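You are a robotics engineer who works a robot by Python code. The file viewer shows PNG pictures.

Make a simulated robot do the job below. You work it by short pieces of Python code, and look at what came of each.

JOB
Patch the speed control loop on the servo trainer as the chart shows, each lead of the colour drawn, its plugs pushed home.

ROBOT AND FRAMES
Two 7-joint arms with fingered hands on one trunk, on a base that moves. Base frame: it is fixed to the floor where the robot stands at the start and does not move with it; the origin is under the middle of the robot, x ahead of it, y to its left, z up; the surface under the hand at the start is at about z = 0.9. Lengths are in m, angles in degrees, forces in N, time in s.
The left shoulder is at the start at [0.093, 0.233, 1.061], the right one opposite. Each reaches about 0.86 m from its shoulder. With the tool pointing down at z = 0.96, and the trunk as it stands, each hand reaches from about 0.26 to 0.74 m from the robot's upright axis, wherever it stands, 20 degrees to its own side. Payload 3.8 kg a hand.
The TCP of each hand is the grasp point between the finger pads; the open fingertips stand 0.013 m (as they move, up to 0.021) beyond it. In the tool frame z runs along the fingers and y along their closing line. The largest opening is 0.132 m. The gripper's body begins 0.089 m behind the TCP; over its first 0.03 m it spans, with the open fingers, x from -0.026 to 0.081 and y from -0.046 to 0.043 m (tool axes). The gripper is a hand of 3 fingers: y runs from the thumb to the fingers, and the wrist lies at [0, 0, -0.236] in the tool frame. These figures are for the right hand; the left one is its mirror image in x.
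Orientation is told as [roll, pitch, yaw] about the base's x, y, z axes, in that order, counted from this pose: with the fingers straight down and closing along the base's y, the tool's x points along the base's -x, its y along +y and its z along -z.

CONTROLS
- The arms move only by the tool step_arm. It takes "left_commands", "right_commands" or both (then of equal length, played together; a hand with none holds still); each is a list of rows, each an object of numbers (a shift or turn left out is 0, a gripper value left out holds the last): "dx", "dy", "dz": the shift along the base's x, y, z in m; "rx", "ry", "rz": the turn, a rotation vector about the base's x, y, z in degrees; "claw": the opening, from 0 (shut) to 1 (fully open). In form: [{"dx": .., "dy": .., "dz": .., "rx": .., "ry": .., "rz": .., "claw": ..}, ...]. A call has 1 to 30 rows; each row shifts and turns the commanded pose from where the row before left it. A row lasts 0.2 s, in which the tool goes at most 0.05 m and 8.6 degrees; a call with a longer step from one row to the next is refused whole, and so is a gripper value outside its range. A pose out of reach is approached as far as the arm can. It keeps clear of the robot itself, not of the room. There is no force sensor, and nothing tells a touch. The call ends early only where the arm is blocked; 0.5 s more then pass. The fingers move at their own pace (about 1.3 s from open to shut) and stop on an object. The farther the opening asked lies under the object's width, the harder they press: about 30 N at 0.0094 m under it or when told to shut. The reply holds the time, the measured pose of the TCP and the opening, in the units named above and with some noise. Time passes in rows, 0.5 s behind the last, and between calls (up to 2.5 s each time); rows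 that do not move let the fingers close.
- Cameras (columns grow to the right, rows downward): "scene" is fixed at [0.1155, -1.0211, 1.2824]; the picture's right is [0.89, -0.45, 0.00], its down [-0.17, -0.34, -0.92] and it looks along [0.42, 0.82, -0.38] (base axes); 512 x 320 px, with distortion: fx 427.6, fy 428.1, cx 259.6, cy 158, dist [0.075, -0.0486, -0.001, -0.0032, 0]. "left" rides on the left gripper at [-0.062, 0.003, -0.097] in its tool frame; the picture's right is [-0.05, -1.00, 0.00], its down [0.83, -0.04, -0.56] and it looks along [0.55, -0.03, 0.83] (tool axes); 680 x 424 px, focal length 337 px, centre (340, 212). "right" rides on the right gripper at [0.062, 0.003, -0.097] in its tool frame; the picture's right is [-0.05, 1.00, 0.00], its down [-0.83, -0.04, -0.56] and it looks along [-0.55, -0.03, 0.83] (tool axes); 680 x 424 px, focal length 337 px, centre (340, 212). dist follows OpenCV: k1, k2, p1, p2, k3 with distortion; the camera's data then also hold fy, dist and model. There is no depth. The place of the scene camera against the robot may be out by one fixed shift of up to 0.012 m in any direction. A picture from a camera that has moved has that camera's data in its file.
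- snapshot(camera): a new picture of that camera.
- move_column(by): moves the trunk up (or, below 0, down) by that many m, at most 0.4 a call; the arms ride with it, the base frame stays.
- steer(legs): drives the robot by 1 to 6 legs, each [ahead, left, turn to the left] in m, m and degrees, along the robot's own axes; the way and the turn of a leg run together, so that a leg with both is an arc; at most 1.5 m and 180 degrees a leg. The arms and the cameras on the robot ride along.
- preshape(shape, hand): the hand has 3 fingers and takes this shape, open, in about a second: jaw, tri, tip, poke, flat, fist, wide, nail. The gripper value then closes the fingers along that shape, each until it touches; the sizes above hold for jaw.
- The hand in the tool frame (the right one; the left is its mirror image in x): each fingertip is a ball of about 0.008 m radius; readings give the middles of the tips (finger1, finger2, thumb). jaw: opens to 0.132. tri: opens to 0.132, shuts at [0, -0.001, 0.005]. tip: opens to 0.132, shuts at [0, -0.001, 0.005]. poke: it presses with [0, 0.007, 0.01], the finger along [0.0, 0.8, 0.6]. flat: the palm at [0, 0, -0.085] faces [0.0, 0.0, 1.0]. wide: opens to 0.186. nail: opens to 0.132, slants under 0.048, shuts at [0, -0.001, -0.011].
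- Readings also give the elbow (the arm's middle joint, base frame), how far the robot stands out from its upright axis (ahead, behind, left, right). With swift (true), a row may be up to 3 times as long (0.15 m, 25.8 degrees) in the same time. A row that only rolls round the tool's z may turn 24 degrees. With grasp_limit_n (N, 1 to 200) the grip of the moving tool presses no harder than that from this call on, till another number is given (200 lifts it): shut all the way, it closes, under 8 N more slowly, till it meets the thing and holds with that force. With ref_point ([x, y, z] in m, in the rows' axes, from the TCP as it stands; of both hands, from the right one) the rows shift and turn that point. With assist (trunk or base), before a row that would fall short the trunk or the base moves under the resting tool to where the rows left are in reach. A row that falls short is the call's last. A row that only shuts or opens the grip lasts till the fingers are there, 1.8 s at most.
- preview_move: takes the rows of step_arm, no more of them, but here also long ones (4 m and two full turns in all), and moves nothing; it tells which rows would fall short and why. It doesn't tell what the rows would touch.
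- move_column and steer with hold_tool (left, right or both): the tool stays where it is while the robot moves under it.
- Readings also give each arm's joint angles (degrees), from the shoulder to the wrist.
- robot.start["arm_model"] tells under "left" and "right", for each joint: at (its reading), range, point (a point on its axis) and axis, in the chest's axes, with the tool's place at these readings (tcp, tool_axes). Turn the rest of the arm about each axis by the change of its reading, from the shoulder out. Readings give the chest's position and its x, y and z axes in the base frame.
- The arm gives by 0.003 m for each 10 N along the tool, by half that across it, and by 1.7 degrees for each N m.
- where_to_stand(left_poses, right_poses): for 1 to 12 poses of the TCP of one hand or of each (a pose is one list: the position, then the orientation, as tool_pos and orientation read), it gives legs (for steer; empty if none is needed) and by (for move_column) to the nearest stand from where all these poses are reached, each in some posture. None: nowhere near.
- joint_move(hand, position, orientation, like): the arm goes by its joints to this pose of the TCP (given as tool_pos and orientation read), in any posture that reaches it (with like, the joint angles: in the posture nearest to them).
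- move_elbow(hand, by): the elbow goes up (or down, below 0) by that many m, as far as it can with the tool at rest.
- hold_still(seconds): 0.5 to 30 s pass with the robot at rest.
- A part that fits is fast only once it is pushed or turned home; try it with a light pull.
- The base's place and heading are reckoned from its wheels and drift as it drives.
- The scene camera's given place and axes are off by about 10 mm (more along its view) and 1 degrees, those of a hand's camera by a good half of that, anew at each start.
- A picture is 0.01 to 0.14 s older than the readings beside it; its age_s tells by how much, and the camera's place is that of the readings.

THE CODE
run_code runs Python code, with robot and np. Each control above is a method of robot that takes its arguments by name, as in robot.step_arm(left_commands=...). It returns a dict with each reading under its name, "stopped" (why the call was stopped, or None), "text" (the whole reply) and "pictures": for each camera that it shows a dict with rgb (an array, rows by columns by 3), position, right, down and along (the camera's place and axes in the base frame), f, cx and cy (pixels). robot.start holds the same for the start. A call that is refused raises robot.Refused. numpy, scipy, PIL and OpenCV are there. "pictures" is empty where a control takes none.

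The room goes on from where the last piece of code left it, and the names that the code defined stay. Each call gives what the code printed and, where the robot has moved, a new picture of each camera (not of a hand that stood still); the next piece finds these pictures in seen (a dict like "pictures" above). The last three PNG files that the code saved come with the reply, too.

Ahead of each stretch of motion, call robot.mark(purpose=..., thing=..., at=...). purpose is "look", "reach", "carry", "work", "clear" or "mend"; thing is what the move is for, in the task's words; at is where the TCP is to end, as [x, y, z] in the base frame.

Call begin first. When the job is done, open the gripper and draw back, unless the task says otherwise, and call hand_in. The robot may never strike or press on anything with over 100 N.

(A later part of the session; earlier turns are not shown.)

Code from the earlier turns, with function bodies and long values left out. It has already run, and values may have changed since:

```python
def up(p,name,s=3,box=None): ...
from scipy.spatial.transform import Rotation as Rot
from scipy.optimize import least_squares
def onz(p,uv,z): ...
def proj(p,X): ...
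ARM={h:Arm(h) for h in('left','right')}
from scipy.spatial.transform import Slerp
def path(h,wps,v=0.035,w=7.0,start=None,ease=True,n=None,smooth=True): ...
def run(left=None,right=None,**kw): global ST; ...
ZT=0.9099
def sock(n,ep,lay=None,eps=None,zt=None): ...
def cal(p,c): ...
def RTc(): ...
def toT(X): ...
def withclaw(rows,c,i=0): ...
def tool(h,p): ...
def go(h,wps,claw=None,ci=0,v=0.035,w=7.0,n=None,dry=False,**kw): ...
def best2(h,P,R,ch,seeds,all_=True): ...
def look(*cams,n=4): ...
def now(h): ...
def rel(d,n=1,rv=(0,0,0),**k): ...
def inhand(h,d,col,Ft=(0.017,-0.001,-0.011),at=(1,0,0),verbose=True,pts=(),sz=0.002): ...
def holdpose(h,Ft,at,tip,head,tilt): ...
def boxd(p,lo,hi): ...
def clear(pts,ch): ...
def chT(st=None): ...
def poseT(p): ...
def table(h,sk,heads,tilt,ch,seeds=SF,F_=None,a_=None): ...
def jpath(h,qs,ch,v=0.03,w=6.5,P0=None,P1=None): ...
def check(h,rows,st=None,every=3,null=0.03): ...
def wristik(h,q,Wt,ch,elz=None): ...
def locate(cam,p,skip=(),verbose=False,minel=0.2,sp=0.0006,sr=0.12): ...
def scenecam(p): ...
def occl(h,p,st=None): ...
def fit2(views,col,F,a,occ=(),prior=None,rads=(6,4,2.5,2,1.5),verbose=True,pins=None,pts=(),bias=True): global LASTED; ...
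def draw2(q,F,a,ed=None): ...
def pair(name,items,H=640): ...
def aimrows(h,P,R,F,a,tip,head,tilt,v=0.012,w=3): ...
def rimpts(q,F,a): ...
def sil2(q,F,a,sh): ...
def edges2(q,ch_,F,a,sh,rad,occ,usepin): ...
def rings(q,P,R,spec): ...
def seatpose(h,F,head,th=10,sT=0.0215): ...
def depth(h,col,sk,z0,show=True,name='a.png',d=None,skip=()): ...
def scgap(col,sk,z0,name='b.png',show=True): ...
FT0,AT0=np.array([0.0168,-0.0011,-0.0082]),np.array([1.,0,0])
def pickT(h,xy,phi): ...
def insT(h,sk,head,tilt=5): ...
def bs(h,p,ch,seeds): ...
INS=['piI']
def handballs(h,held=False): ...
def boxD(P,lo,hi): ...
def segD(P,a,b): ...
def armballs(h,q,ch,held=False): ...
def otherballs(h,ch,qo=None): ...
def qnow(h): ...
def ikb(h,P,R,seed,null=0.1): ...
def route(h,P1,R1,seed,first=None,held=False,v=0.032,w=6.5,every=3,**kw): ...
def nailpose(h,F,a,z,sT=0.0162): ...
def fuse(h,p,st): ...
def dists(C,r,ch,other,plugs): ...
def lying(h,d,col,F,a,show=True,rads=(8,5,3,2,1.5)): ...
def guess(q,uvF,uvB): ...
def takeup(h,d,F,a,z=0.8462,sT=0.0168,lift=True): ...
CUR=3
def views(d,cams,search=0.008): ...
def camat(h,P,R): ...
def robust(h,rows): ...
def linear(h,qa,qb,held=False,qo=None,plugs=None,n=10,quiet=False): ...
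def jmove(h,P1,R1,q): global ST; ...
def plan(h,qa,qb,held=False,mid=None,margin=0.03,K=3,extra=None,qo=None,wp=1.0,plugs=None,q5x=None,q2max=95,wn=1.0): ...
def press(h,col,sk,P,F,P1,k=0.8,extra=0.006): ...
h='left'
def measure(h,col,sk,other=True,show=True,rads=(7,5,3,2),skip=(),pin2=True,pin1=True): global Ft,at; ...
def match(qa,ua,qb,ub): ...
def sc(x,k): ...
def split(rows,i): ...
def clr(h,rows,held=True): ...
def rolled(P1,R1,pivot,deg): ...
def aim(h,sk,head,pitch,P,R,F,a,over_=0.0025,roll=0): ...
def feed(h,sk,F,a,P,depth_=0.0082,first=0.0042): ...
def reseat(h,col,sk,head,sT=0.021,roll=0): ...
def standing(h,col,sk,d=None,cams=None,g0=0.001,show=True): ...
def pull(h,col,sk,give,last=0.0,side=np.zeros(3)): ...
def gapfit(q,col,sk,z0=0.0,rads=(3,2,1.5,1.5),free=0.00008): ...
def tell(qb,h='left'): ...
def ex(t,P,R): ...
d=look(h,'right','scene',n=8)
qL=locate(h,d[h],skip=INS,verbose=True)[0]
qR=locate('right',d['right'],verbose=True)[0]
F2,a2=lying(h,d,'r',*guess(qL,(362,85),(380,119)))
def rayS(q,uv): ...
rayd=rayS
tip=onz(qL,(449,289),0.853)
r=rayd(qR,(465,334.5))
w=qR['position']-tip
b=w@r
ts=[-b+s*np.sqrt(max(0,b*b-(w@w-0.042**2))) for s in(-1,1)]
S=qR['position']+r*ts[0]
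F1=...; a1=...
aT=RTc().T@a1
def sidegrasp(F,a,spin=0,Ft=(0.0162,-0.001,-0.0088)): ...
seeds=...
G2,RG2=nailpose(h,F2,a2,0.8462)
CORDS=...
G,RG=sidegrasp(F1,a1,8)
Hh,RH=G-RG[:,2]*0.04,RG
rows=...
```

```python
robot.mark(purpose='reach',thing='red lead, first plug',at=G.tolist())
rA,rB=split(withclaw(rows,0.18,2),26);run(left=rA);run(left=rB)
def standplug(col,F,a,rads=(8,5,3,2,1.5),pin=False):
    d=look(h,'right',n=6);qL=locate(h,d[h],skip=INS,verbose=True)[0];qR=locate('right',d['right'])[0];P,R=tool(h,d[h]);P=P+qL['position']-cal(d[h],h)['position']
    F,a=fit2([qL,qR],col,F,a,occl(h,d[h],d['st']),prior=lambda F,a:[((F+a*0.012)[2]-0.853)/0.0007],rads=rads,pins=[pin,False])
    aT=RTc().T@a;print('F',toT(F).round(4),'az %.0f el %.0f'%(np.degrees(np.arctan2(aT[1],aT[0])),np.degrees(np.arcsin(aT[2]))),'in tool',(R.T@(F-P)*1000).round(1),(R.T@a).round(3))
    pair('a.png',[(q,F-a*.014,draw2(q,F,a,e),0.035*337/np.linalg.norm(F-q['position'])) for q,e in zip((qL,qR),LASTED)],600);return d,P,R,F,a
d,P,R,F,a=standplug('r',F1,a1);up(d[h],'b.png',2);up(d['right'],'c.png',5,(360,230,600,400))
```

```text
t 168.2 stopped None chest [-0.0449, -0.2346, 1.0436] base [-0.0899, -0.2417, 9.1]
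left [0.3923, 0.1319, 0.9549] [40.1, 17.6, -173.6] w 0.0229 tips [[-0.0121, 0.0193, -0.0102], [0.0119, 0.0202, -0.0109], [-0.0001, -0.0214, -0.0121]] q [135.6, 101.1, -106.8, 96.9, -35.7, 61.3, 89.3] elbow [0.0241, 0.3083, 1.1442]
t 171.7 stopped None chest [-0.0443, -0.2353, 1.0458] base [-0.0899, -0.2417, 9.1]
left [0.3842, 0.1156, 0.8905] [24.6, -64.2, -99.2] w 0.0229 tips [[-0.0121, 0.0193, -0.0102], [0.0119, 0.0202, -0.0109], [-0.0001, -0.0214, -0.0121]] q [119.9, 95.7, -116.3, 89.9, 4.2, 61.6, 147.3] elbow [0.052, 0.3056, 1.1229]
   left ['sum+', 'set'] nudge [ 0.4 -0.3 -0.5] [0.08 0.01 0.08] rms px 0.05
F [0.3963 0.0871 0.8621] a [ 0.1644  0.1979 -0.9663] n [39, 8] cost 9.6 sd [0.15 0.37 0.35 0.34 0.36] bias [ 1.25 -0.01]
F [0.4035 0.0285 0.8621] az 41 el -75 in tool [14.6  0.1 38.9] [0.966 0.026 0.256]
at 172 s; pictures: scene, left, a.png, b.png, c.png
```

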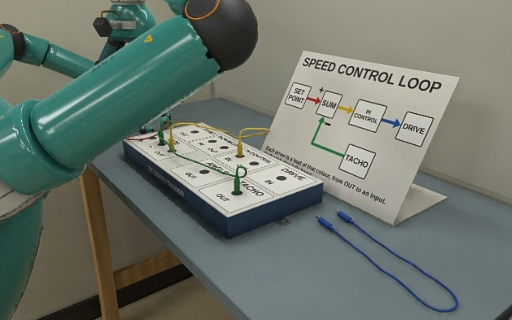

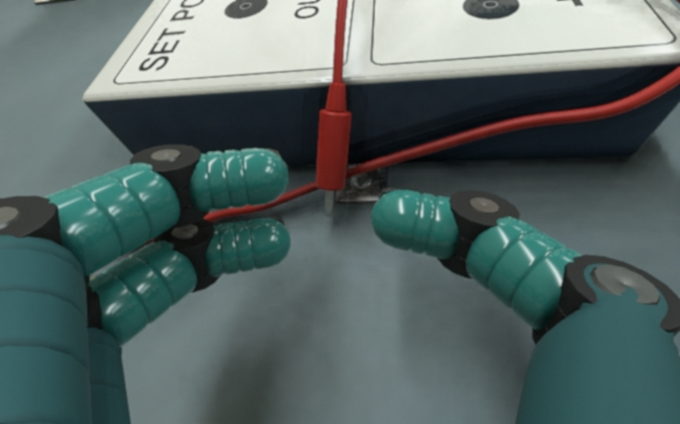

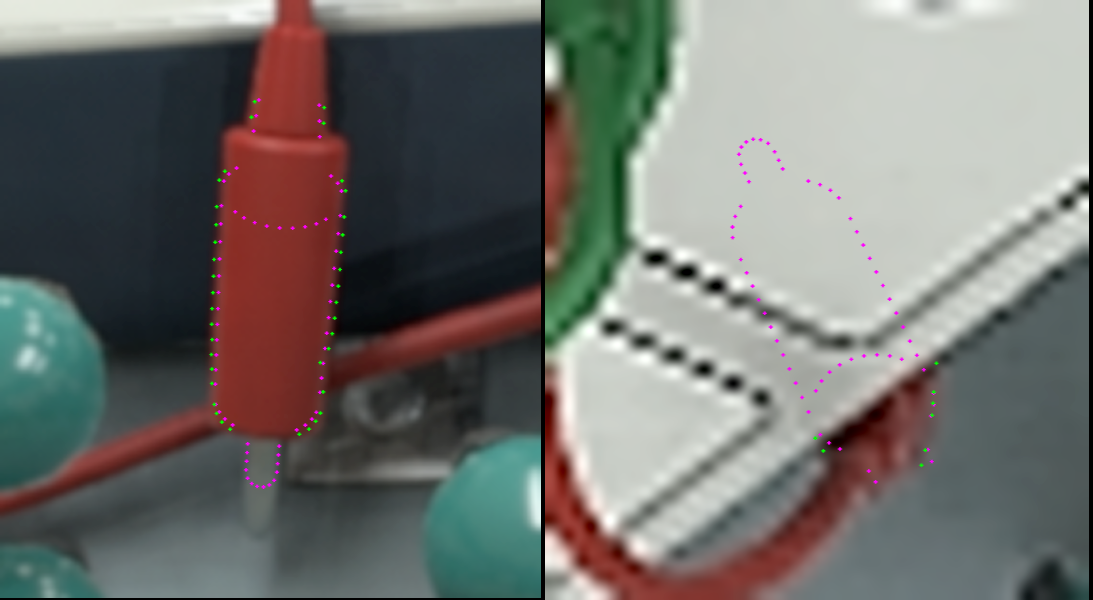

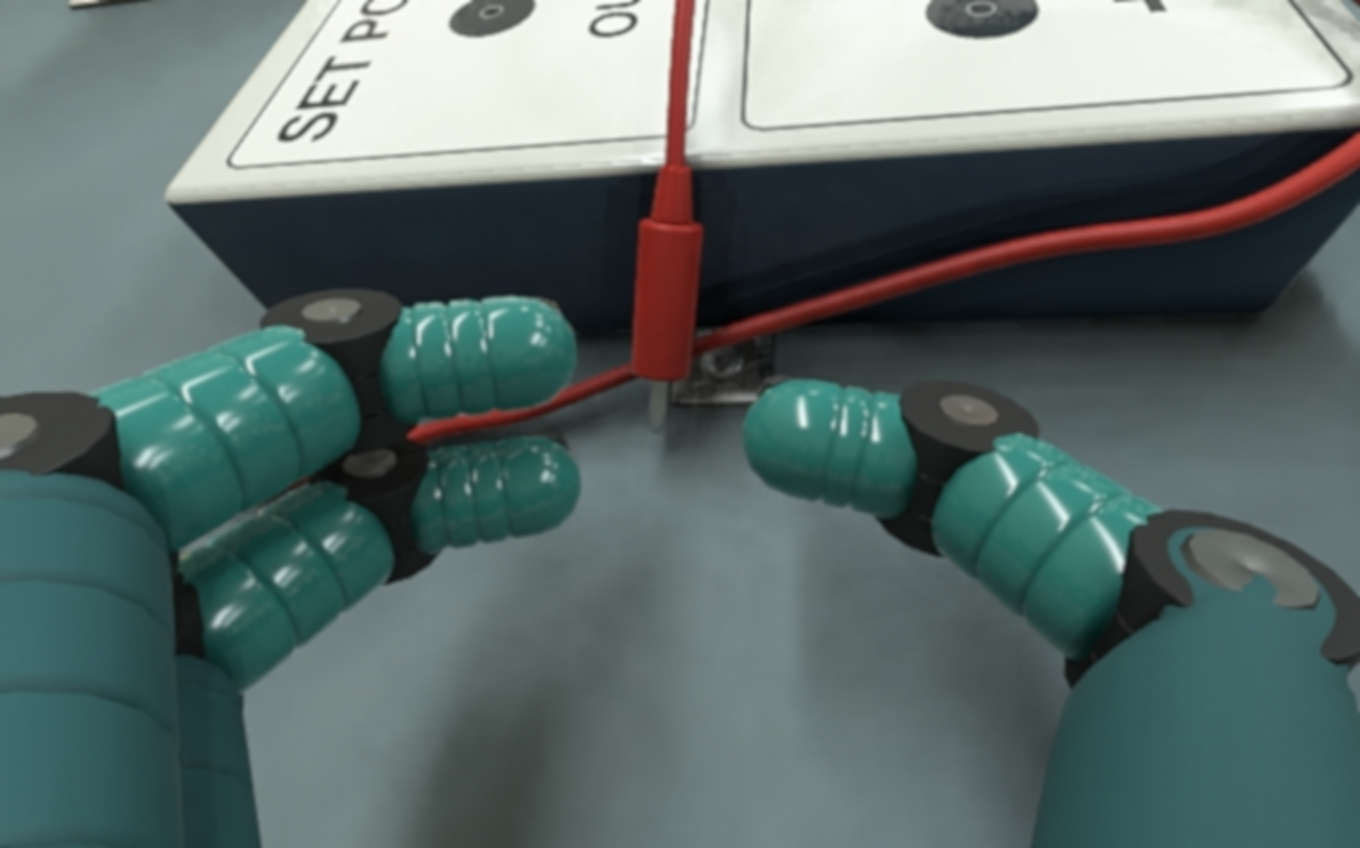

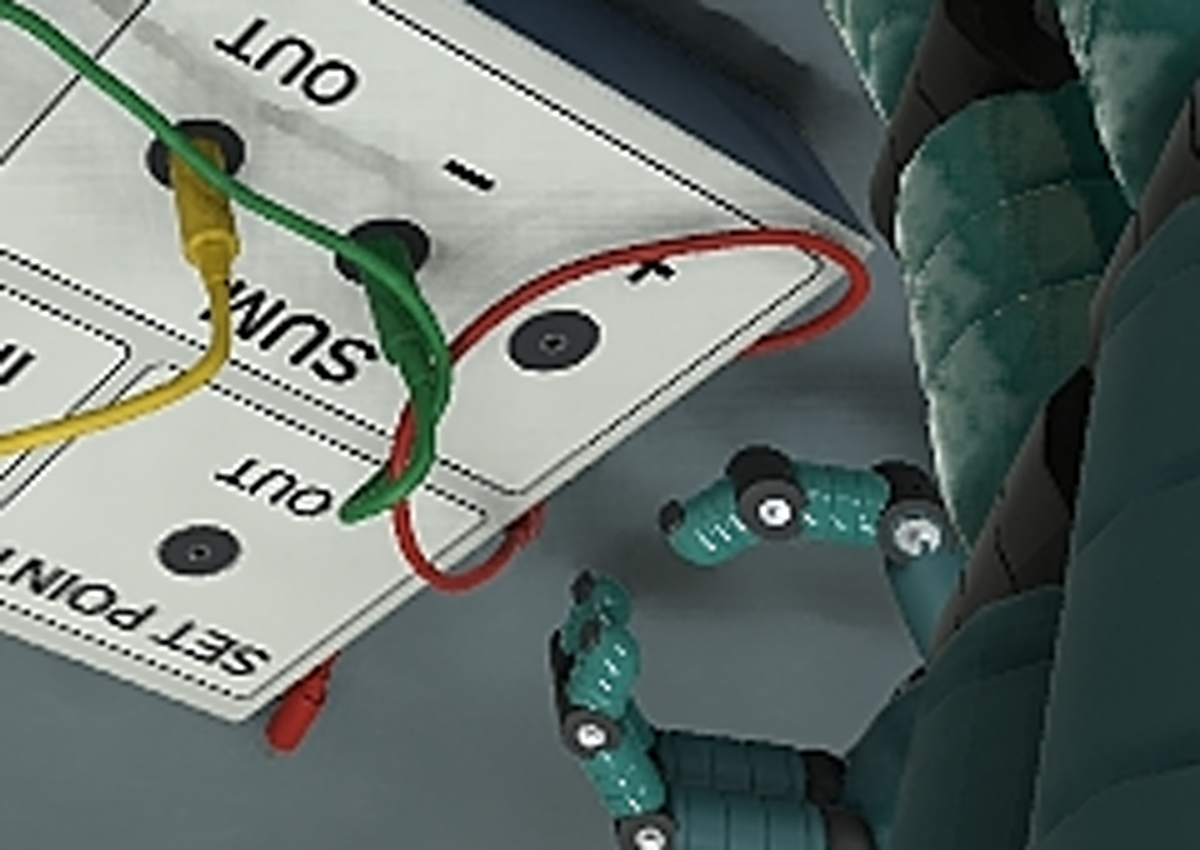

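```python
qL2=locate(h,d[h],skip=INS)[0];qR=locate('right',d['right'])[0]
def lsq(x):
    Fx=x[:3];ax=x[3:]/np.linalg.norm(x[3:])
    return np.r_[proj(qL2,Fx+ax*0.014)-(328.3,215),proj(qL2,Fx-ax*0.028)-(335,112.5),proj(qL2,Fx-ax*0.039)-(337.5,84),(proj(qL,Fx+ax*0.014)-(447.5,289.3))*0.7,((Fx+ax*0.012)[2]-0.853)/0.001,(np.linalg.norm(x[3:])-1)*100]
s=least_squares(lsq,np.r_[F1,a1],x_scale=[.001]*3+[.03]*3);F,a=s.x[:3],s.x[3:]/np.linalg.norm(s.x[3:]);print(s.fun.round(1))
def say(F,a):
    aT=RTc().T@a;print('F',toT(F).round(4),'az %.0f el %.0f'%(np.degrees(np.arctan2(aT[1],aT[0])),np.degrees(np.arcsin(aT[2]))),'in tool',(R.T@(F-P)*1000).round(1),(R.T@a).round(3),'tip z %.4f'%(F+a*0.012)[2])
say(F,a)
F,a=fit2([qL2,qL],'r',F,a,(),prior=lambda F,a:[((F+a*0.012)[2]-0.853)/0.001],rads=(2,1.5,1.5),pins=[True,False]);say(F,a)
pair('a.png',[(q,F-a*.014,draw2(q,F,a),0.035*337/np.linalg.norm(F-q['position'])) for q in (qL2,qL,qR)],500)
```

```text
[ 0.4 -1.4  0.2  1.8 -0.4  1.2  2.2 -0.5  4.2 -0. ]
F [0.4021 0.0333 0.8662] az 79 el -49 in tool [12.7 -0.2 32.7] [ 0.963  0.026 -0.269] tip z 0.8572
F [0.3932 0.0947 0.8702] a [ 0.0616  0.57   -0.8193] n [71, 21] cost 24.6 sd [0.09 0.23 0.25 0.27 0.36] bias [1.06 0.1 ]
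F [0.4017 0.0364 0.8702] az 74 el -55 in tool [10.3  0.2 28.2] [ 0.987  0.038 -0.157] tip z 0.8604
at 172 s; pictures: a.png
```

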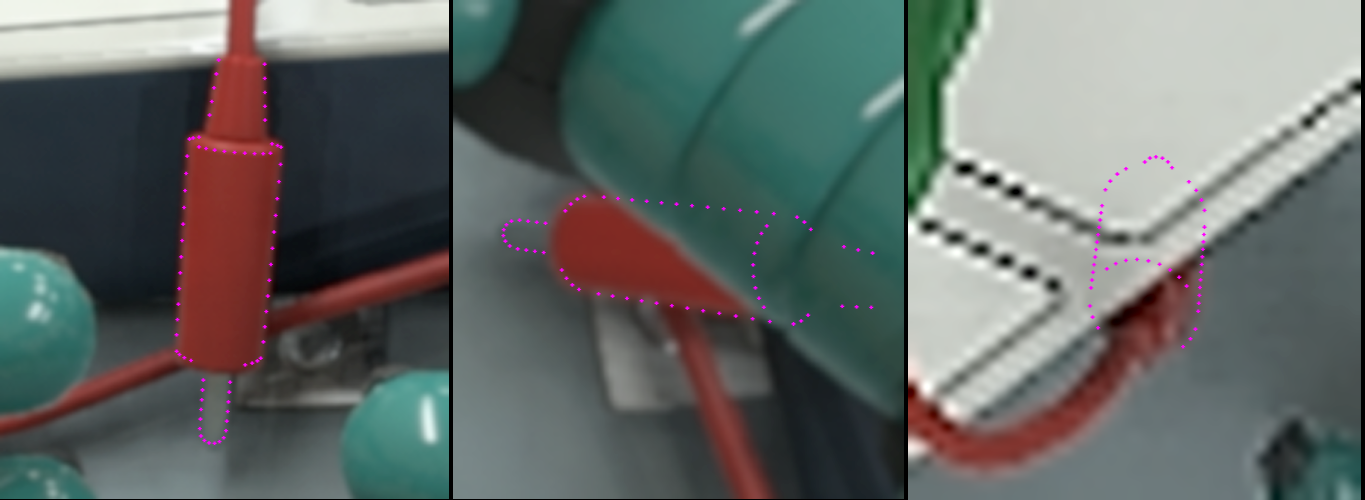

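```python
F,a=fit2([qL2,qL],'r',F,a,(),rads=(2,1.5,1.5),pins=[True,False]);say(F,a);F1,a1=F,a
pair('a.png',[(q,F-a*.014,draw2(q,F,a),0.035*337/np.linalg.norm(F-q['position'])) for q in (qL2,qL,qR)],500)
for spin in(0,5):
    G,RG=sidegrasp(F1,a1,spin);zt=RTc().T@RG[:,2];print('spin',spin,toT(G).round(3),'head %.0f pitch %.0f roll %.0f'%(np.degrees(np.arctan2(zt[1],zt[0])),-np.degrees(np.arcsin(zt[2])),np.degrees(np.arcsin(RG[2,1]))),ikb(h,G,RG,qnow(h),0).round())
    for nm,p_,r_ in(('up tip',(-.012,.02,-.011),.008),('up nail',(-.012,.017,-.003),.004),('up joint',(-.012,.04,-.018),.011),('low tip',(.012,.02,-.011),.008),('low joint',(.012,.04,-.018),.011),('thumb',(0,-.02,-.011),.008),('th joint',(0,-.04,-.018),.011)):
        x=toT(G+RG@p_);print('   ',nm,x.round(3),'wall %.1f table %.1f'%((np.hypot(x[1]-0.008,max(0,x[2]-ZT))-r_)*1000,(x[2]-0.851-r_)*1000))
cL=[(205,218),(265,205),(316,186),(348,175),(420,152),(520,123),(610,110),(678,78)];cL0=[(430,196),(484,308),(497,335),(517,390)]
print(match(qL,[(484.5,309),(497,338),(517,390)],qL2,cL))
```

```text
F [0.3929 0.0951 0.871 ] a [ 0.0688  0.5445 -0.836 ] n [71, 25] cost 30.1 sd [0.1  0.27 0.26 0.23 0.32] bias [ 1.07 -0.02]
F [0.4015 0.0369 0.871 ] az 73 el -57 in tool [ 9.8  0.3 27.5] [ 0.991  0.036 -0.126] tip z 0.8610
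spin 0 [0.4   0.021 0.88 ] head -90 pitch 32 roll 8 [ 125.   89. -117.   89.   -6.   61.  157.]
    up tip [0.418 0.022 0.899] wall 6.1 table 39.5
    up nail [0.415 0.016 0.894] wall 3.6 table 38.9
    up joint [0.438 0.026 0.905] wall 7.9 table 42.9
    low tip [0.422 0.035 0.878] wall 18.8 table 19.5
    low joint [0.441 0.039 0.885] wall 20.0 table 22.9
    thumb [0.38  0.032 0.883] wall 15.8 table 24.2
    th joint [0.36  0.039 0.884] wall 20.4 table 22.3
spin 5 [0.401 0.021 0.88 ] head -84 pitch 31 roll 10 [ 125.   92. -117.   94.   -5.   55.  156.]
    up tip [0.418 0.024 0.899] wall 7.7 table 40.5
    up nail [0.415 0.017 0.895] wall 4.9 table 39.8
    up joint [0.437 0.029 0.907] wall 11.3 table 44.7
    low tip [0.421 0.036 0.879] wall 20.3 table 20.4
    low joint [0.44  0.042 0.887] wall 23.1 table 24.6
    thumb [0.38  0.03  0.882] wall 14.4 table 23.3
    th joint [0.36  0.037 0.882] wall 17.5 table 20.4
(484.5, 309) [0.39  0.026 0.865] 0.5 mm
(497, 338) [0.373 0.024 0.869] 0.2 mm
(517, 390) [0.347 0.022 0.878] 0.6 mm
[[0.3897 0.0263 0.8651]
 [0.373  0.0238 0.8695]
 [0.3465 0.0215 0.8777]]
at 172 s; pictures: a.png
```

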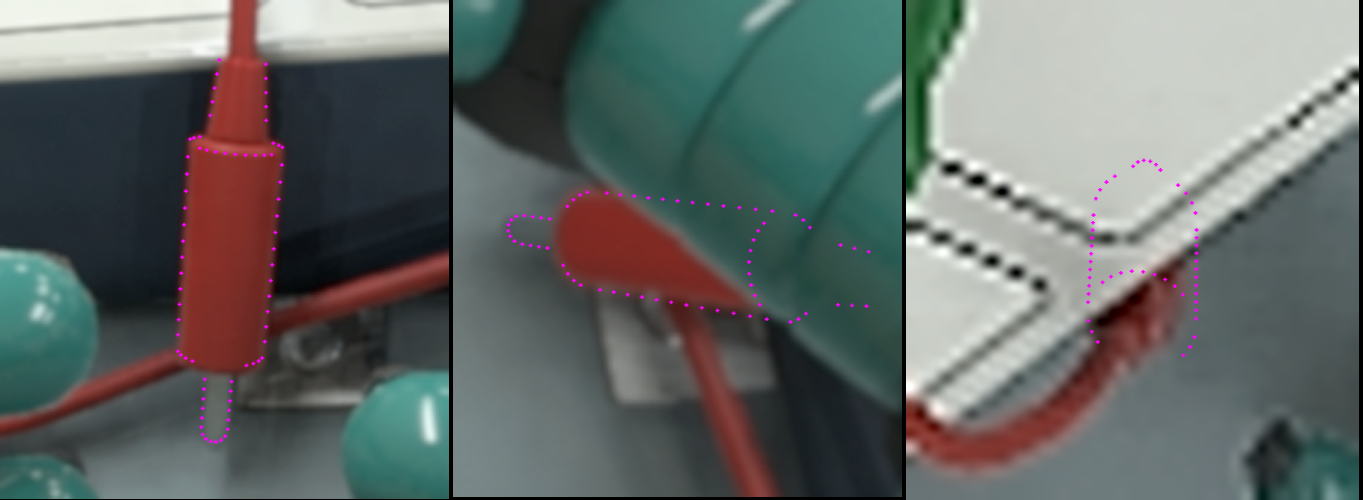

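```python
r=F1-qL2['position'];r/=np.linalg.norm(r);F1=F1+r*0.0012
G,RG=sidegrasp(F1,a1,4)
rows=path(h,[(G-RG[:,2]*0.015,RG),(G,RG)],v=0.009,w=3.5,start=(P,R));run(left=rows)
d=look(h,'right',n=6);qL3=locate(h,d[h],skip=INS,verbose=True)[0];qR=locate('right',d['right'])[0];P,R=tool(h,d[h]);P=P+qL3['position']-cal(d[h],h)['position']
F,a=fit2([qL3,qL2,qL],'r',F1,a1,occl(h,d[h],d['st']),rads=(4,3,2,1.5,1.5),pins=[True,True,False]);say(F,a)
pair('a.png',[(q,F-a*.014,draw2(q,F,a),0.035*337/np.linalg.norm(F-q['position'])) for q in (qL3,qL2,qR)],500)
```

```text
t 173.4 stopped None chest [-0.0443, -0.2354, 1.0458] base [-0.0899, -0.2417, 9.1]
left [0.3942, 0.0779, 0.8787] [17.6, -56.7, -96.8] w 0.0229 tips [[-0.0121, 0.0193, -0.0102], [0.0119, 0.0202, -0.0109], [-0.0001, -0.0214, -0.0121]] q [124.7, 91.5, -116.7, 93.2, -5.8, 55.8, 156.2] elbow [0.0764, 0.2973, 1.1266]
   left ['sum+', 'set'] nudge [-0.3  0.4 -1.1] [ 0.   -0.02 -0.05] rms px 0.05
F [0.3932 0.0948 0.8702] a [ 0.0505  0.5922 -0.8042] n [66, 72, 21] cost 51.6 sd [0.06 0.13 0.18 0.11 0.16] bias [0.9  1.24 0.39]
F [0.4017 0.0365 0.8702] az 76 el -54 in tool [ 16.9  -0.7 -10. ] [ 0.998 -0.003 -0.058] tip z 0.8605
at 173 s; pictures: scene, left, a.png
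```

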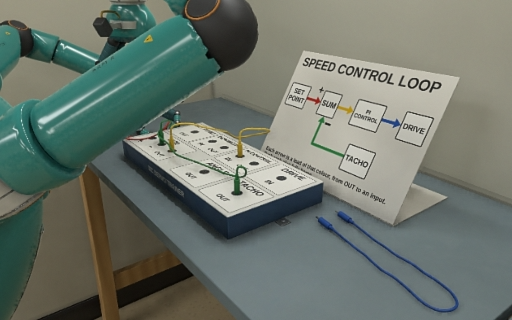

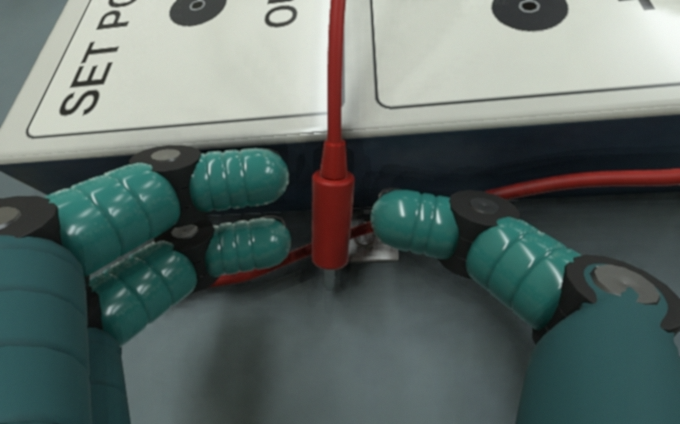

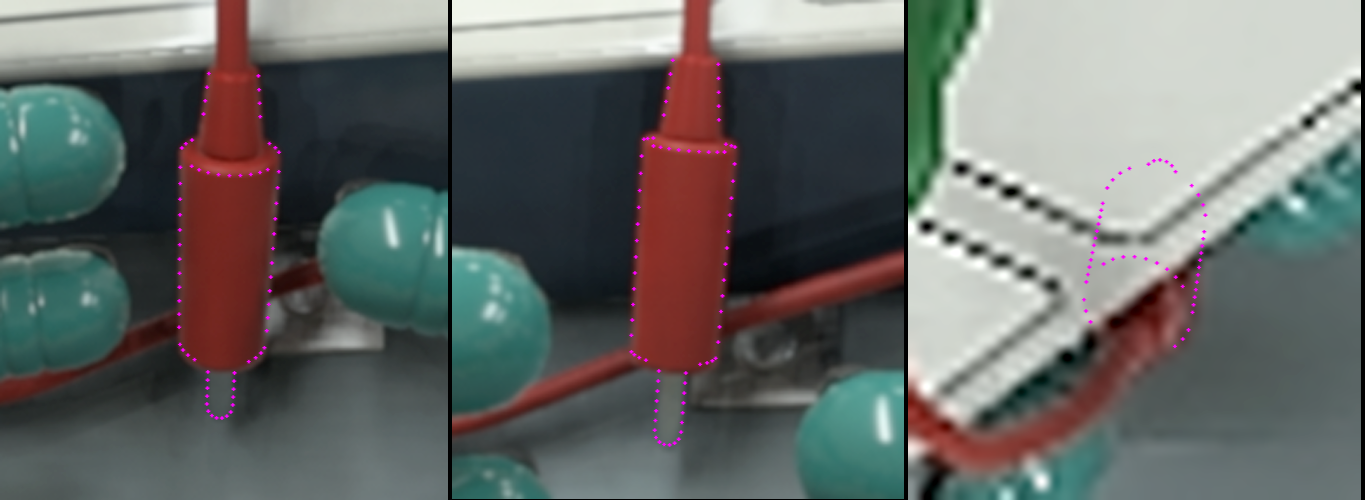

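```python
G,RG=sidegrasp(F,a,4,Ft=(0.0163,-0.001,-0.0086));Q=Rot.from_rotvec(RG[:,1]*1.0,degrees=True).as_matrix();c=F-a*0.016;G,RG=c+Q@(G-c),Q@RG;print(RG.T@a,(RG.T@(F-G)*1000).round(1),((G-P)*1000).round(1))
run(left=path(h,[(G,RG)],v=0.004,w=2.5,start=(P,R))+[{}])
run(left=[{'claw':0.0}],grasp_limit_n=5)
d1=look(h);up(d1[h],'b.png',4,(240,120,440,300))
```

```text
[ 0.9998 -0.      0.0175] [16.3 -1.  -8.3] [ 0.3  1.1 -0.8]
t 174.2 stopped None chest [-0.0445, -0.2353, 1.044] base [-0.09, -0.2417, 9.1]
left [0.3937, 0.0797, 0.879] [15.9, -52.4, -95.1] w 0.0229 tips [[-0.0121, 0.0193, -0.0102], [0.0119, 0.0202, -0.0109], [-0.0001, -0.0214, -0.0121]] q [131.6, 91.4, -122.0, 94.4, -10.2, 54.3, 160.2] elbow [0.0746, 0.2952, 1.1403]
t 175.5 stopped None chest [-0.0443, -0.2353, 1.044] base [-0.0899, -0.2417, 9.1]
left [0.3937, 0.0796, 0.8787] [15.7, -52.4, -95.1] w 0.0079 tips [[-0.0118, 0.0102, -0.0107], [0.0126, 0.0098, -0.0115], [0.0004, -0.0136, -0.0118]] q [131.5, 91.4, -121.9, 94.4, -10.1, 54.4, 160.2] elbow [0.0732, 0.2949, 1.1412]
at 175 s; pictures: scene, left, b.png
```

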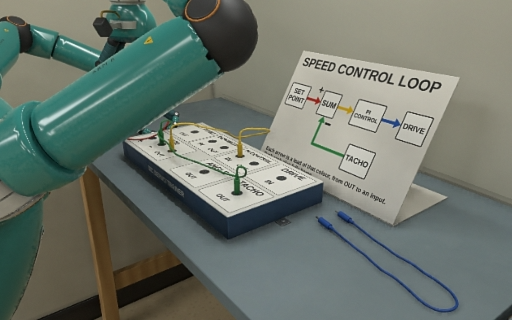

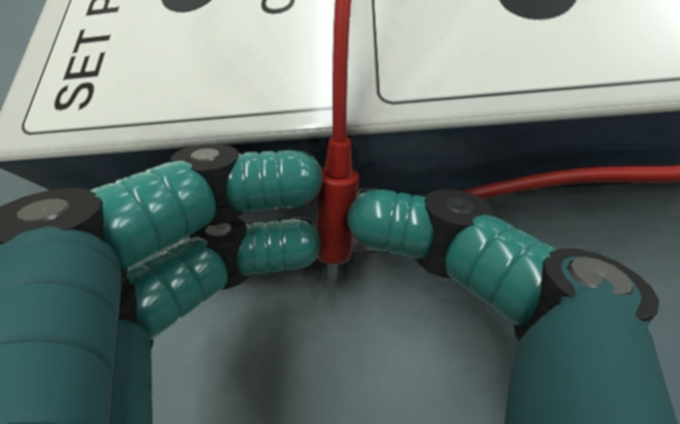

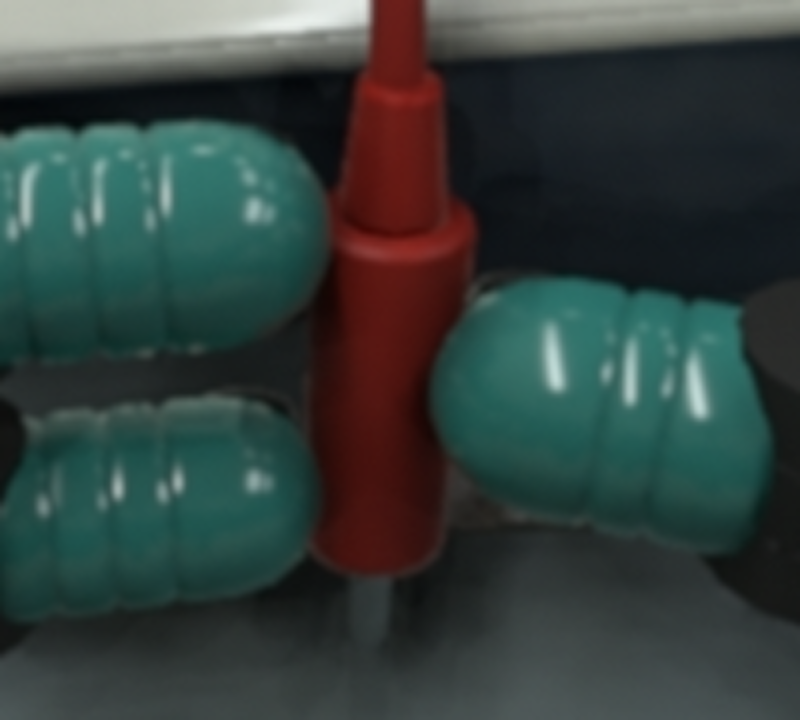

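```python
sk='set';col='r';head=-80;CORDS=CORDS[:2]
Ft,at=FT0-[0.0005,0,0],AT0.copy()
Hh,RH=holdpose(h,Ft,at,sock(sk,CUR)+[0,0,0.016],head,5);P,R=now(h);sl=Slerp([0,1],Rot.from_matrix([R,RH]))
dT=lambda x:RTc()@np.array(x,float)
wps=[(P+dT([0.001,0.005,0.025]),sl(0.15).as_matrix()),(P+dT([0.008,0.002,0.068]),sl(0.5).as_matrix()),(Hh+dT([-0.015,0.03,0.012]),sl(0.85).as_matrix()),(Hh,RH)]
rows=go(h,wps,v=0.016,w=4.5,dry=True);clr(h,rows);print(robot.preview_move(left_commands=rows)['text'][:100])
```

```text
[ 132   92 -122   94   -9   55  160] [0.4  0.02 0.89] el [0.12 0.29 1.14] {'wall': 12.8, 'table': 1.3, 'trainer': 0.7, 'chart': 26.2, 'trunk': 31.0, 'plugs': 9.3, 'other': 34.2}
[ 131   93 -121   93   -7   57  160] [0.4  0.02 0.9 ] el [0.11 0.29 1.14] {'wall': 12.6, 'table': 2.3, 'trainer': 1.3, 'chart': 26.6, 'trunk': 31.1, 'plugs': 9.2, 'other': 34.4}
[ 131   93 -120   93   -4   58  160] [0.4  0.03 0.91] el [0.11 0.29 1.14] {'wall': 12.4, 'table': 3.6, 'trainer': 1.9, 'chart': 27.0, 'trunk': 31.1, 'plugs': 9.1, 'other': 34.5}
[ 130   94 -119   92    0   60  159] [0.4  0.02 0.92] el [0.11 0.29 1.14] {'wall': 12.2, 'table': 4.9, 'trainer': 2.7, 'chart': 27.3, 'trunk': 31.2, 'plugs': 8.7, 'other': 34.6}
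[ 129   94 -118   91    4   61  159] [0.41 0.02 0.94] el [0.11 0.29 1.13] {'wall': 12.2, 'table': 6.1, 'trainer': 3.2, 'chart': 27.3, 'trunk': 31.2, 'plugs': 8.2, 'other': 34.7}
[ 128   93 -117   91    8   61  158] [0.41 0.01 0.95] el [0.11 0.29 1.13] {'wall': 12.3, 'table': 6.9, 'trainer': 3.0, 'chart': 26.7, 'trunk': 31.1, 'plugs': 7.5, 'other': 34.0}
[ 127   92 -117   91   11   60  157] [0.42 0.   0.95] el [0.12 0.29 1.13] {'wall': 12.6, 'table': 7.2, 'trainer': 2.5, 'chart': 25.6, 'trunk': 31.1, 'plugs': 6.5, 'other': 33.2}
[ 125   90 -116   91   15   59  156] [ 0.42 -0.01  0.95] el [0.13 0.29 1.13] {'wall': 13.0, 'table': 7.4, 'trainer': 2.5, 'chart': 24.2, 'trunk': 30.9, 'plugs': 5.5, 'other': 32.5}
[ 124   89 -115   91   19   58  154] [ 0.43 -0.02  0.96] el [0.13 0.28 1.12] {'wall': 13.4, 'table': 7.6, 'trainer': 2.6, 'chart': 22.8, 'trunk': 30.8, 'plugs': 4.7, 'other': 31.7}
[ 122   87 -113   91   22   57  152] [ 0.44 -0.04  0.96] el [0.14 0.28 1.12] {'wall': 13.8, 'table': 7.5, 'trainer': 2.6, 'chart': 21.4, 'trunk': 30.7, 'plugs': 4.1, 'other': 31.2}
[ 120   85 -112   91   26   56  150] [ 0.44 -0.05  0.95] el [0.15 0.27 1.11] {'wall': 14.3, 'table': 7.1, 'trainer': 2.2, 'chart': 20.0, 'trunk': 30.5, 'plugs': 2.9, 'other': 30.8}
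[ 119   84 -111   91   28   55  149] [ 0.45 -0.06  0.95] el [0.16 0.27 1.11] {'wall': 14.7, 'table': 6.7, 'trainer': 1.8, 'chart': 18.9, 'trunk': 30.4, 'plugs': 2.1, 'other': 30.7}
[ 118   83 -111   91   29   55  148] [ 0.45 -0.06  0.95] el [0.16 0.27 1.1 ] {'wall': 15.0, 'table': 6.5, 'trainer': 1.6, 'chart': 18.2, 'trunk': 30.3, 'plugs': 1.6, 'other': 30.6}
every row is in reach
left fingertips at the last pose, as now bent (base frame): [[0.464, 0.017, 0.
at 175 s; pictures: scene
```

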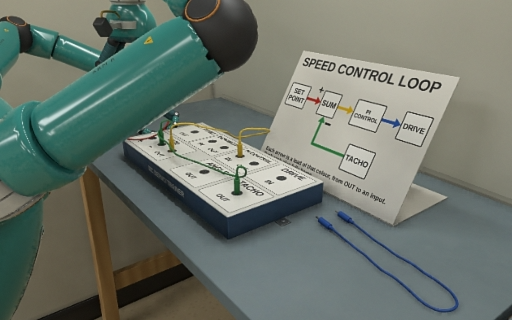

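```python
robot.mark(purpose='carry',thing='red plug to SET POINT OUT',at=Hh.tolist())
run(left=rows)
d,P,R,F,a=measure(h,col,sk);up(d['right'],'c.png',5,(360,230,600,400))
```

```text
t 178.6 stopped None chest [-0.0442, -0.2357, 1.0455] base [-0.0899, -0.2417, 9.1]
left [0.4578, 0.0049, 0.9462] [-4.0, -84.7, -66.9] w 0.0069 tips [[-0.0118, 0.0102, -0.0107], [0.0117, 0.0095, -0.0107], [0.0004, -0.0136, -0.0118]] q [117.5, 82.5, -110.7, 90.3, 28.9, 55.1, 148.4] elbow [0.1193, 0.2833, 1.1048]
   left ['set', 'dO', 'ang'] nudge [ 0.4 -0.2 -0. ] [ 0.03 -0.06 -0.02] rms px 0.08
F [0.4543 0.0125 0.9303] a [-0.0112  0.1173 -0.993 ] n [45, 48] cost 25.1 sd [0.07 0.12 0.09 0.1  0.12] bias [-1.27 -0.05]
tip-hole mm [ 0.4 -0.2 15.9] axis at panel [0.3 1.7] gap 29.8 lean [-0.6  6.7] | in hand [16.5 -1.4 -7.5] [ 0.999  0.034 -0.022]
at 179 s; pictures: scene, left, a.png, c.png
```

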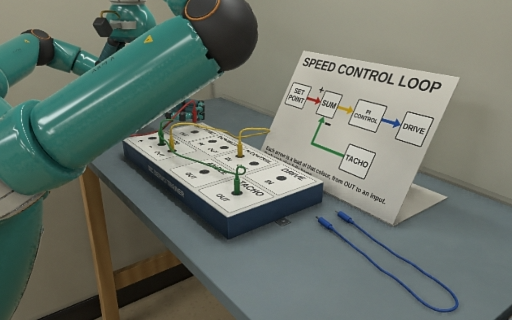

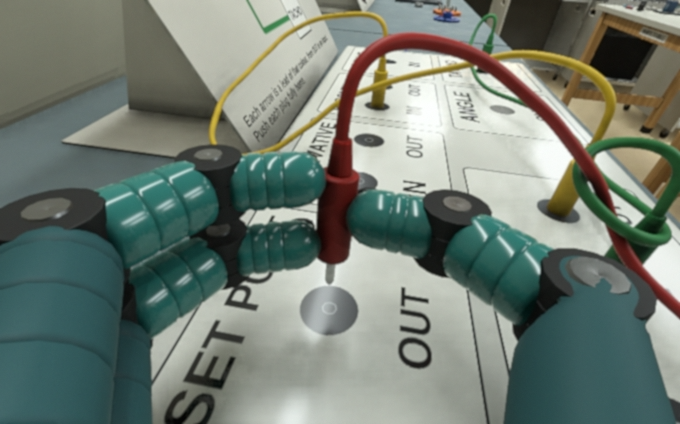

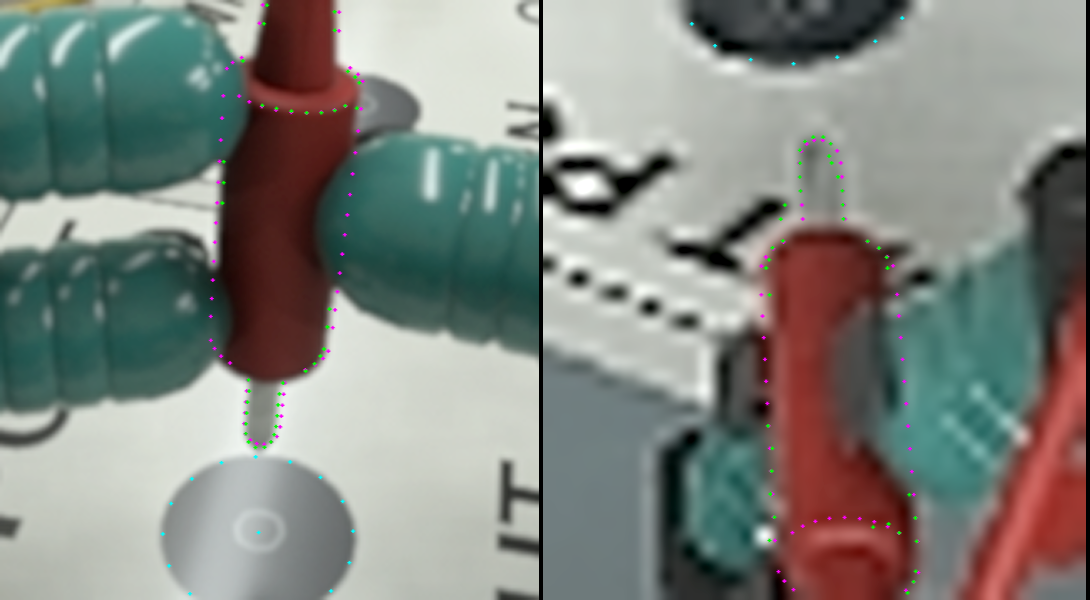

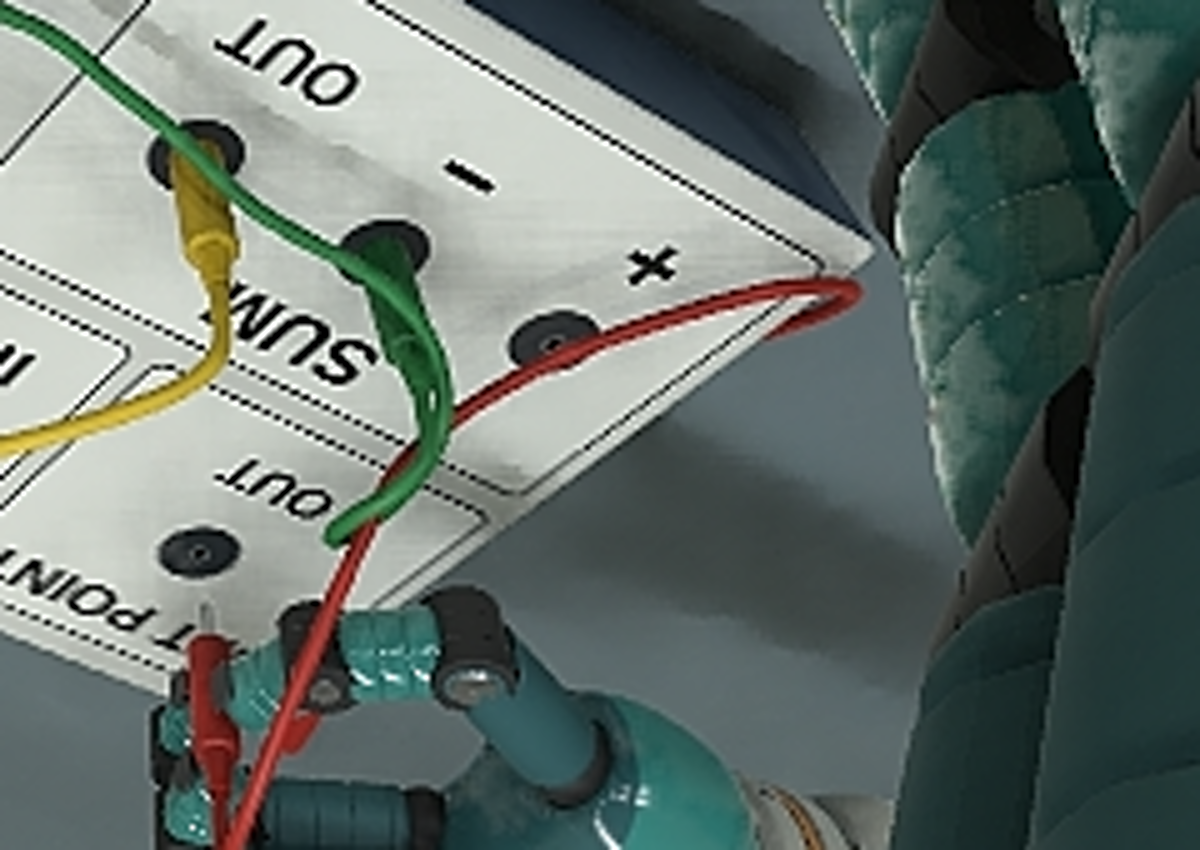

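```python
run(left=aim(h,sk,head,3.2,P,R,F,a))
d,P,R,F,a=measure(h,col,sk,pin2=False,rads=(5,3,2))
```

```text
t 179.5 stopped None chest [-0.0441, -0.2358, 1.0455] base [-0.0899, -0.2417, 9.1]
left [0.4589, 0.0059, 0.933] [-32.0, -86.3, -38.3] w 0.0069 tips [[-0.0118, 0.0102, -0.0107], [0.0117, 0.0095, -0.0107], [0.0004, -0.0136, -0.0118]] q [114.1, 81.3, -109.7, 89.2, 31.7, 56.6, 146.2] elbow [0.125, 0.2816, 1.0946]
   left ['set', 'dI', 'dO', 'ang'] nudge [-0.1 -0.5 -0.2] [ 0.01 -0.01  0.07] rms px 0.23
F [0.4544 0.0135 0.9177] a [-0.0304  0.0763 -0.9966] n [44, 31] cost 21.0 sd [0.08 0.15 0.12 0.11 0.12] bias [-1.33  0.04]
tip-hole mm [0.2 0.2 3.3] axis at panel [0.1 0.4] gap 17.3 lean [-1.7  4.4] | in hand [16.3 -1.5 -7.9] [ 0.999  0.031 -0.027]
at 179 s; pictures: scene, left, a.png
```

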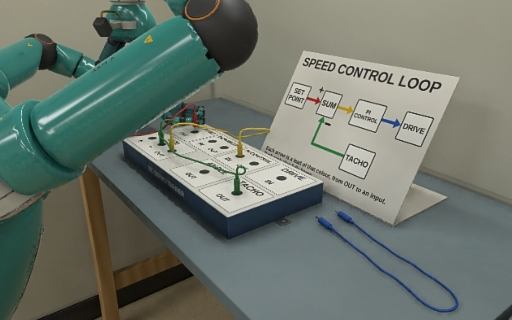

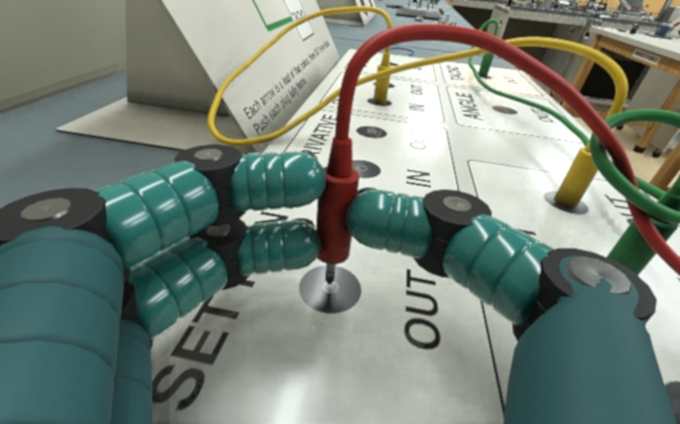

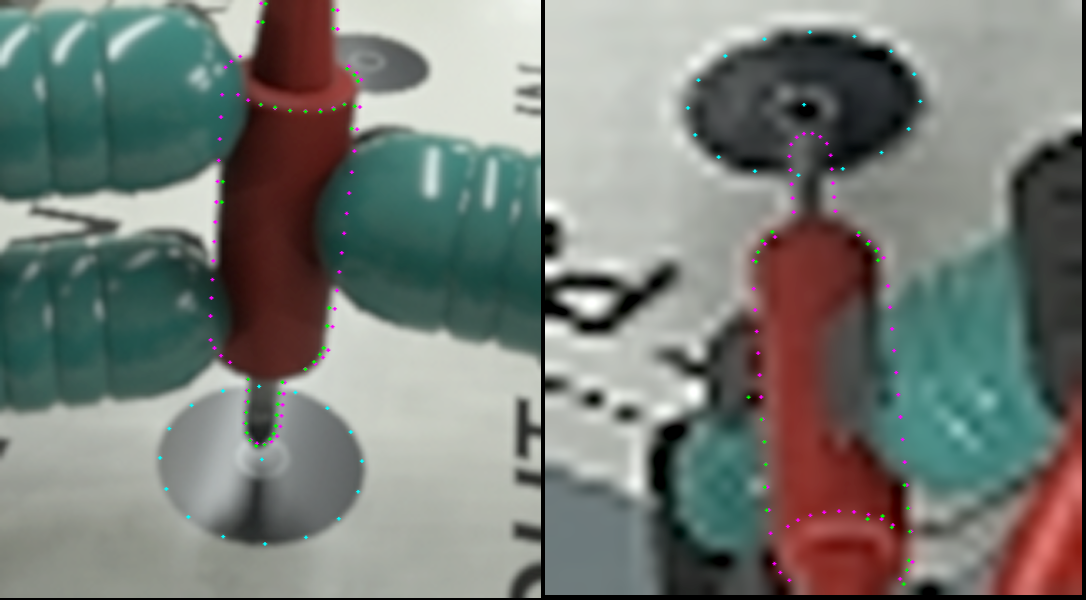

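```python
THING='red plug into SET POINT OUT'
feed(h,sk,F,a,P)
d,P,R,F,a=measure(h,col,sk,pin2=False,pin1=False,rads=(6,4,3,2))
```

```text
lean 4.7 back 1.0
t 181.0 stopped None chest [-0.0443, -0.2358, 1.0456] base [-0.0899, -0.2417, 9.1]
left [0.4582, 0.0069, 0.9233] [-31.1, -86.2, -39.2] w 0.0038 tips [[-0.0117, 0.0091, -0.0109], [0.0116, 0.0089, -0.0113], [0.0003, -0.0124, -0.0126]] q [112.7, 80.8, -109.4, 88.6, 32.0, 57.1, 145.0] elbow [0.1267, 0.2801, 1.0897]
   left ['set', 'dI', 'dO', 'ang'] nudge [ 0.  -0.1 -0.5] [ 0.05 -0.02  0.05] rms px 0.20
F [0.4541 0.0148 0.9085] a [-0.0205  0.1079 -0.994 ] n [26, 27] cost 14.7 sd [0.13 0.29 0.14 0.2  0.28] bias [-0.9   0.14]
tip-hole mm [ 0.1  2.  -5.9] axis at panel [0.2 1.3] gap 8.0 lean [-1.2  6.2] | in hand [16.2 -1.  -8. ] [ 0.997  0.05  -0.053]
at 181 s; pictures: scene, left, a.png
```

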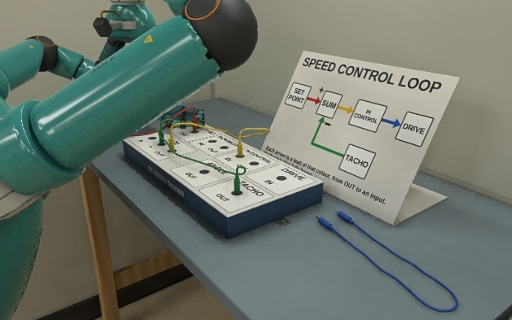

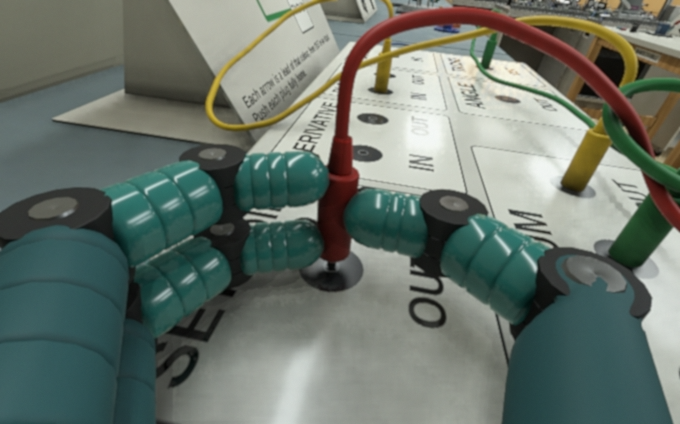

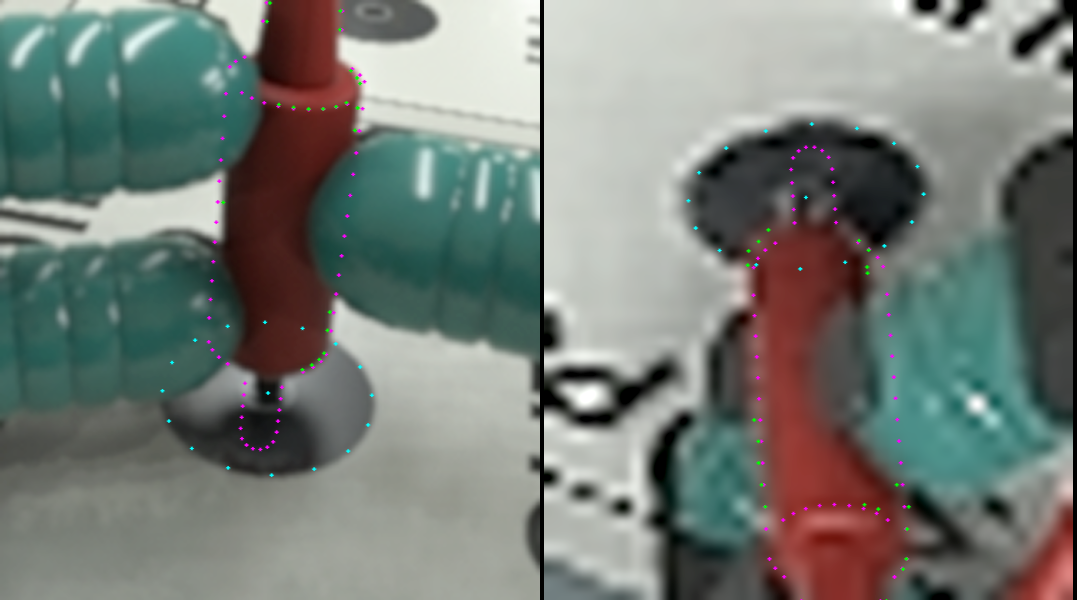

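```python
d,P,R,F,P1=reseat(h,col,sk,head)
```

```text
t 182.2 stopped None chest [-0.0441, -0.2358, 1.0455] base [-0.0899, -0.2417, 9.1]
left [0.4568, 0.0067, 0.9202] [-31.9, -86.2, -38.4] w 0.0178 tips [[-0.0118, 0.0181, -0.0097], [0.0124, 0.0173, -0.0114], [0.0003, -0.0191, -0.0122]] q [112.5, 80.7, -109.5, 88.7, 32.0, 57.0, 144.8] elbow [0.1256, 0.2779, 1.0924]
gap 8.1 mm n 55 in hand [13.3 -1.  -8.3] sockets ['set', 'dO']
t 183.5 stopped None chest [-0.0441, -0.2358, 1.0455] base [-0.0899, -0.2417, 9.1]
left [0.4576, 0.0045, 0.9268] [1.9, -80.1, -72.5] w 0.0178 tips [[-0.0118, 0.0181, -0.0097], [0.0124, 0.0173, -0.0114], [0.0003, -0.0191, -0.0122]] q [118.4, 82.2, -111.9, 90.6, 25.1, 52.3, 149.9] elbow [0.1231, 0.2821, 1.1072]
gap 7.4 mm n 53 in hand [21.3 -2.2 -7. ] sockets ['set', 'dI', 'dO', 'ang']
to go [-1.1 -0.9 -0.8]
at 184 s; pictures: scene, left, a.png
```

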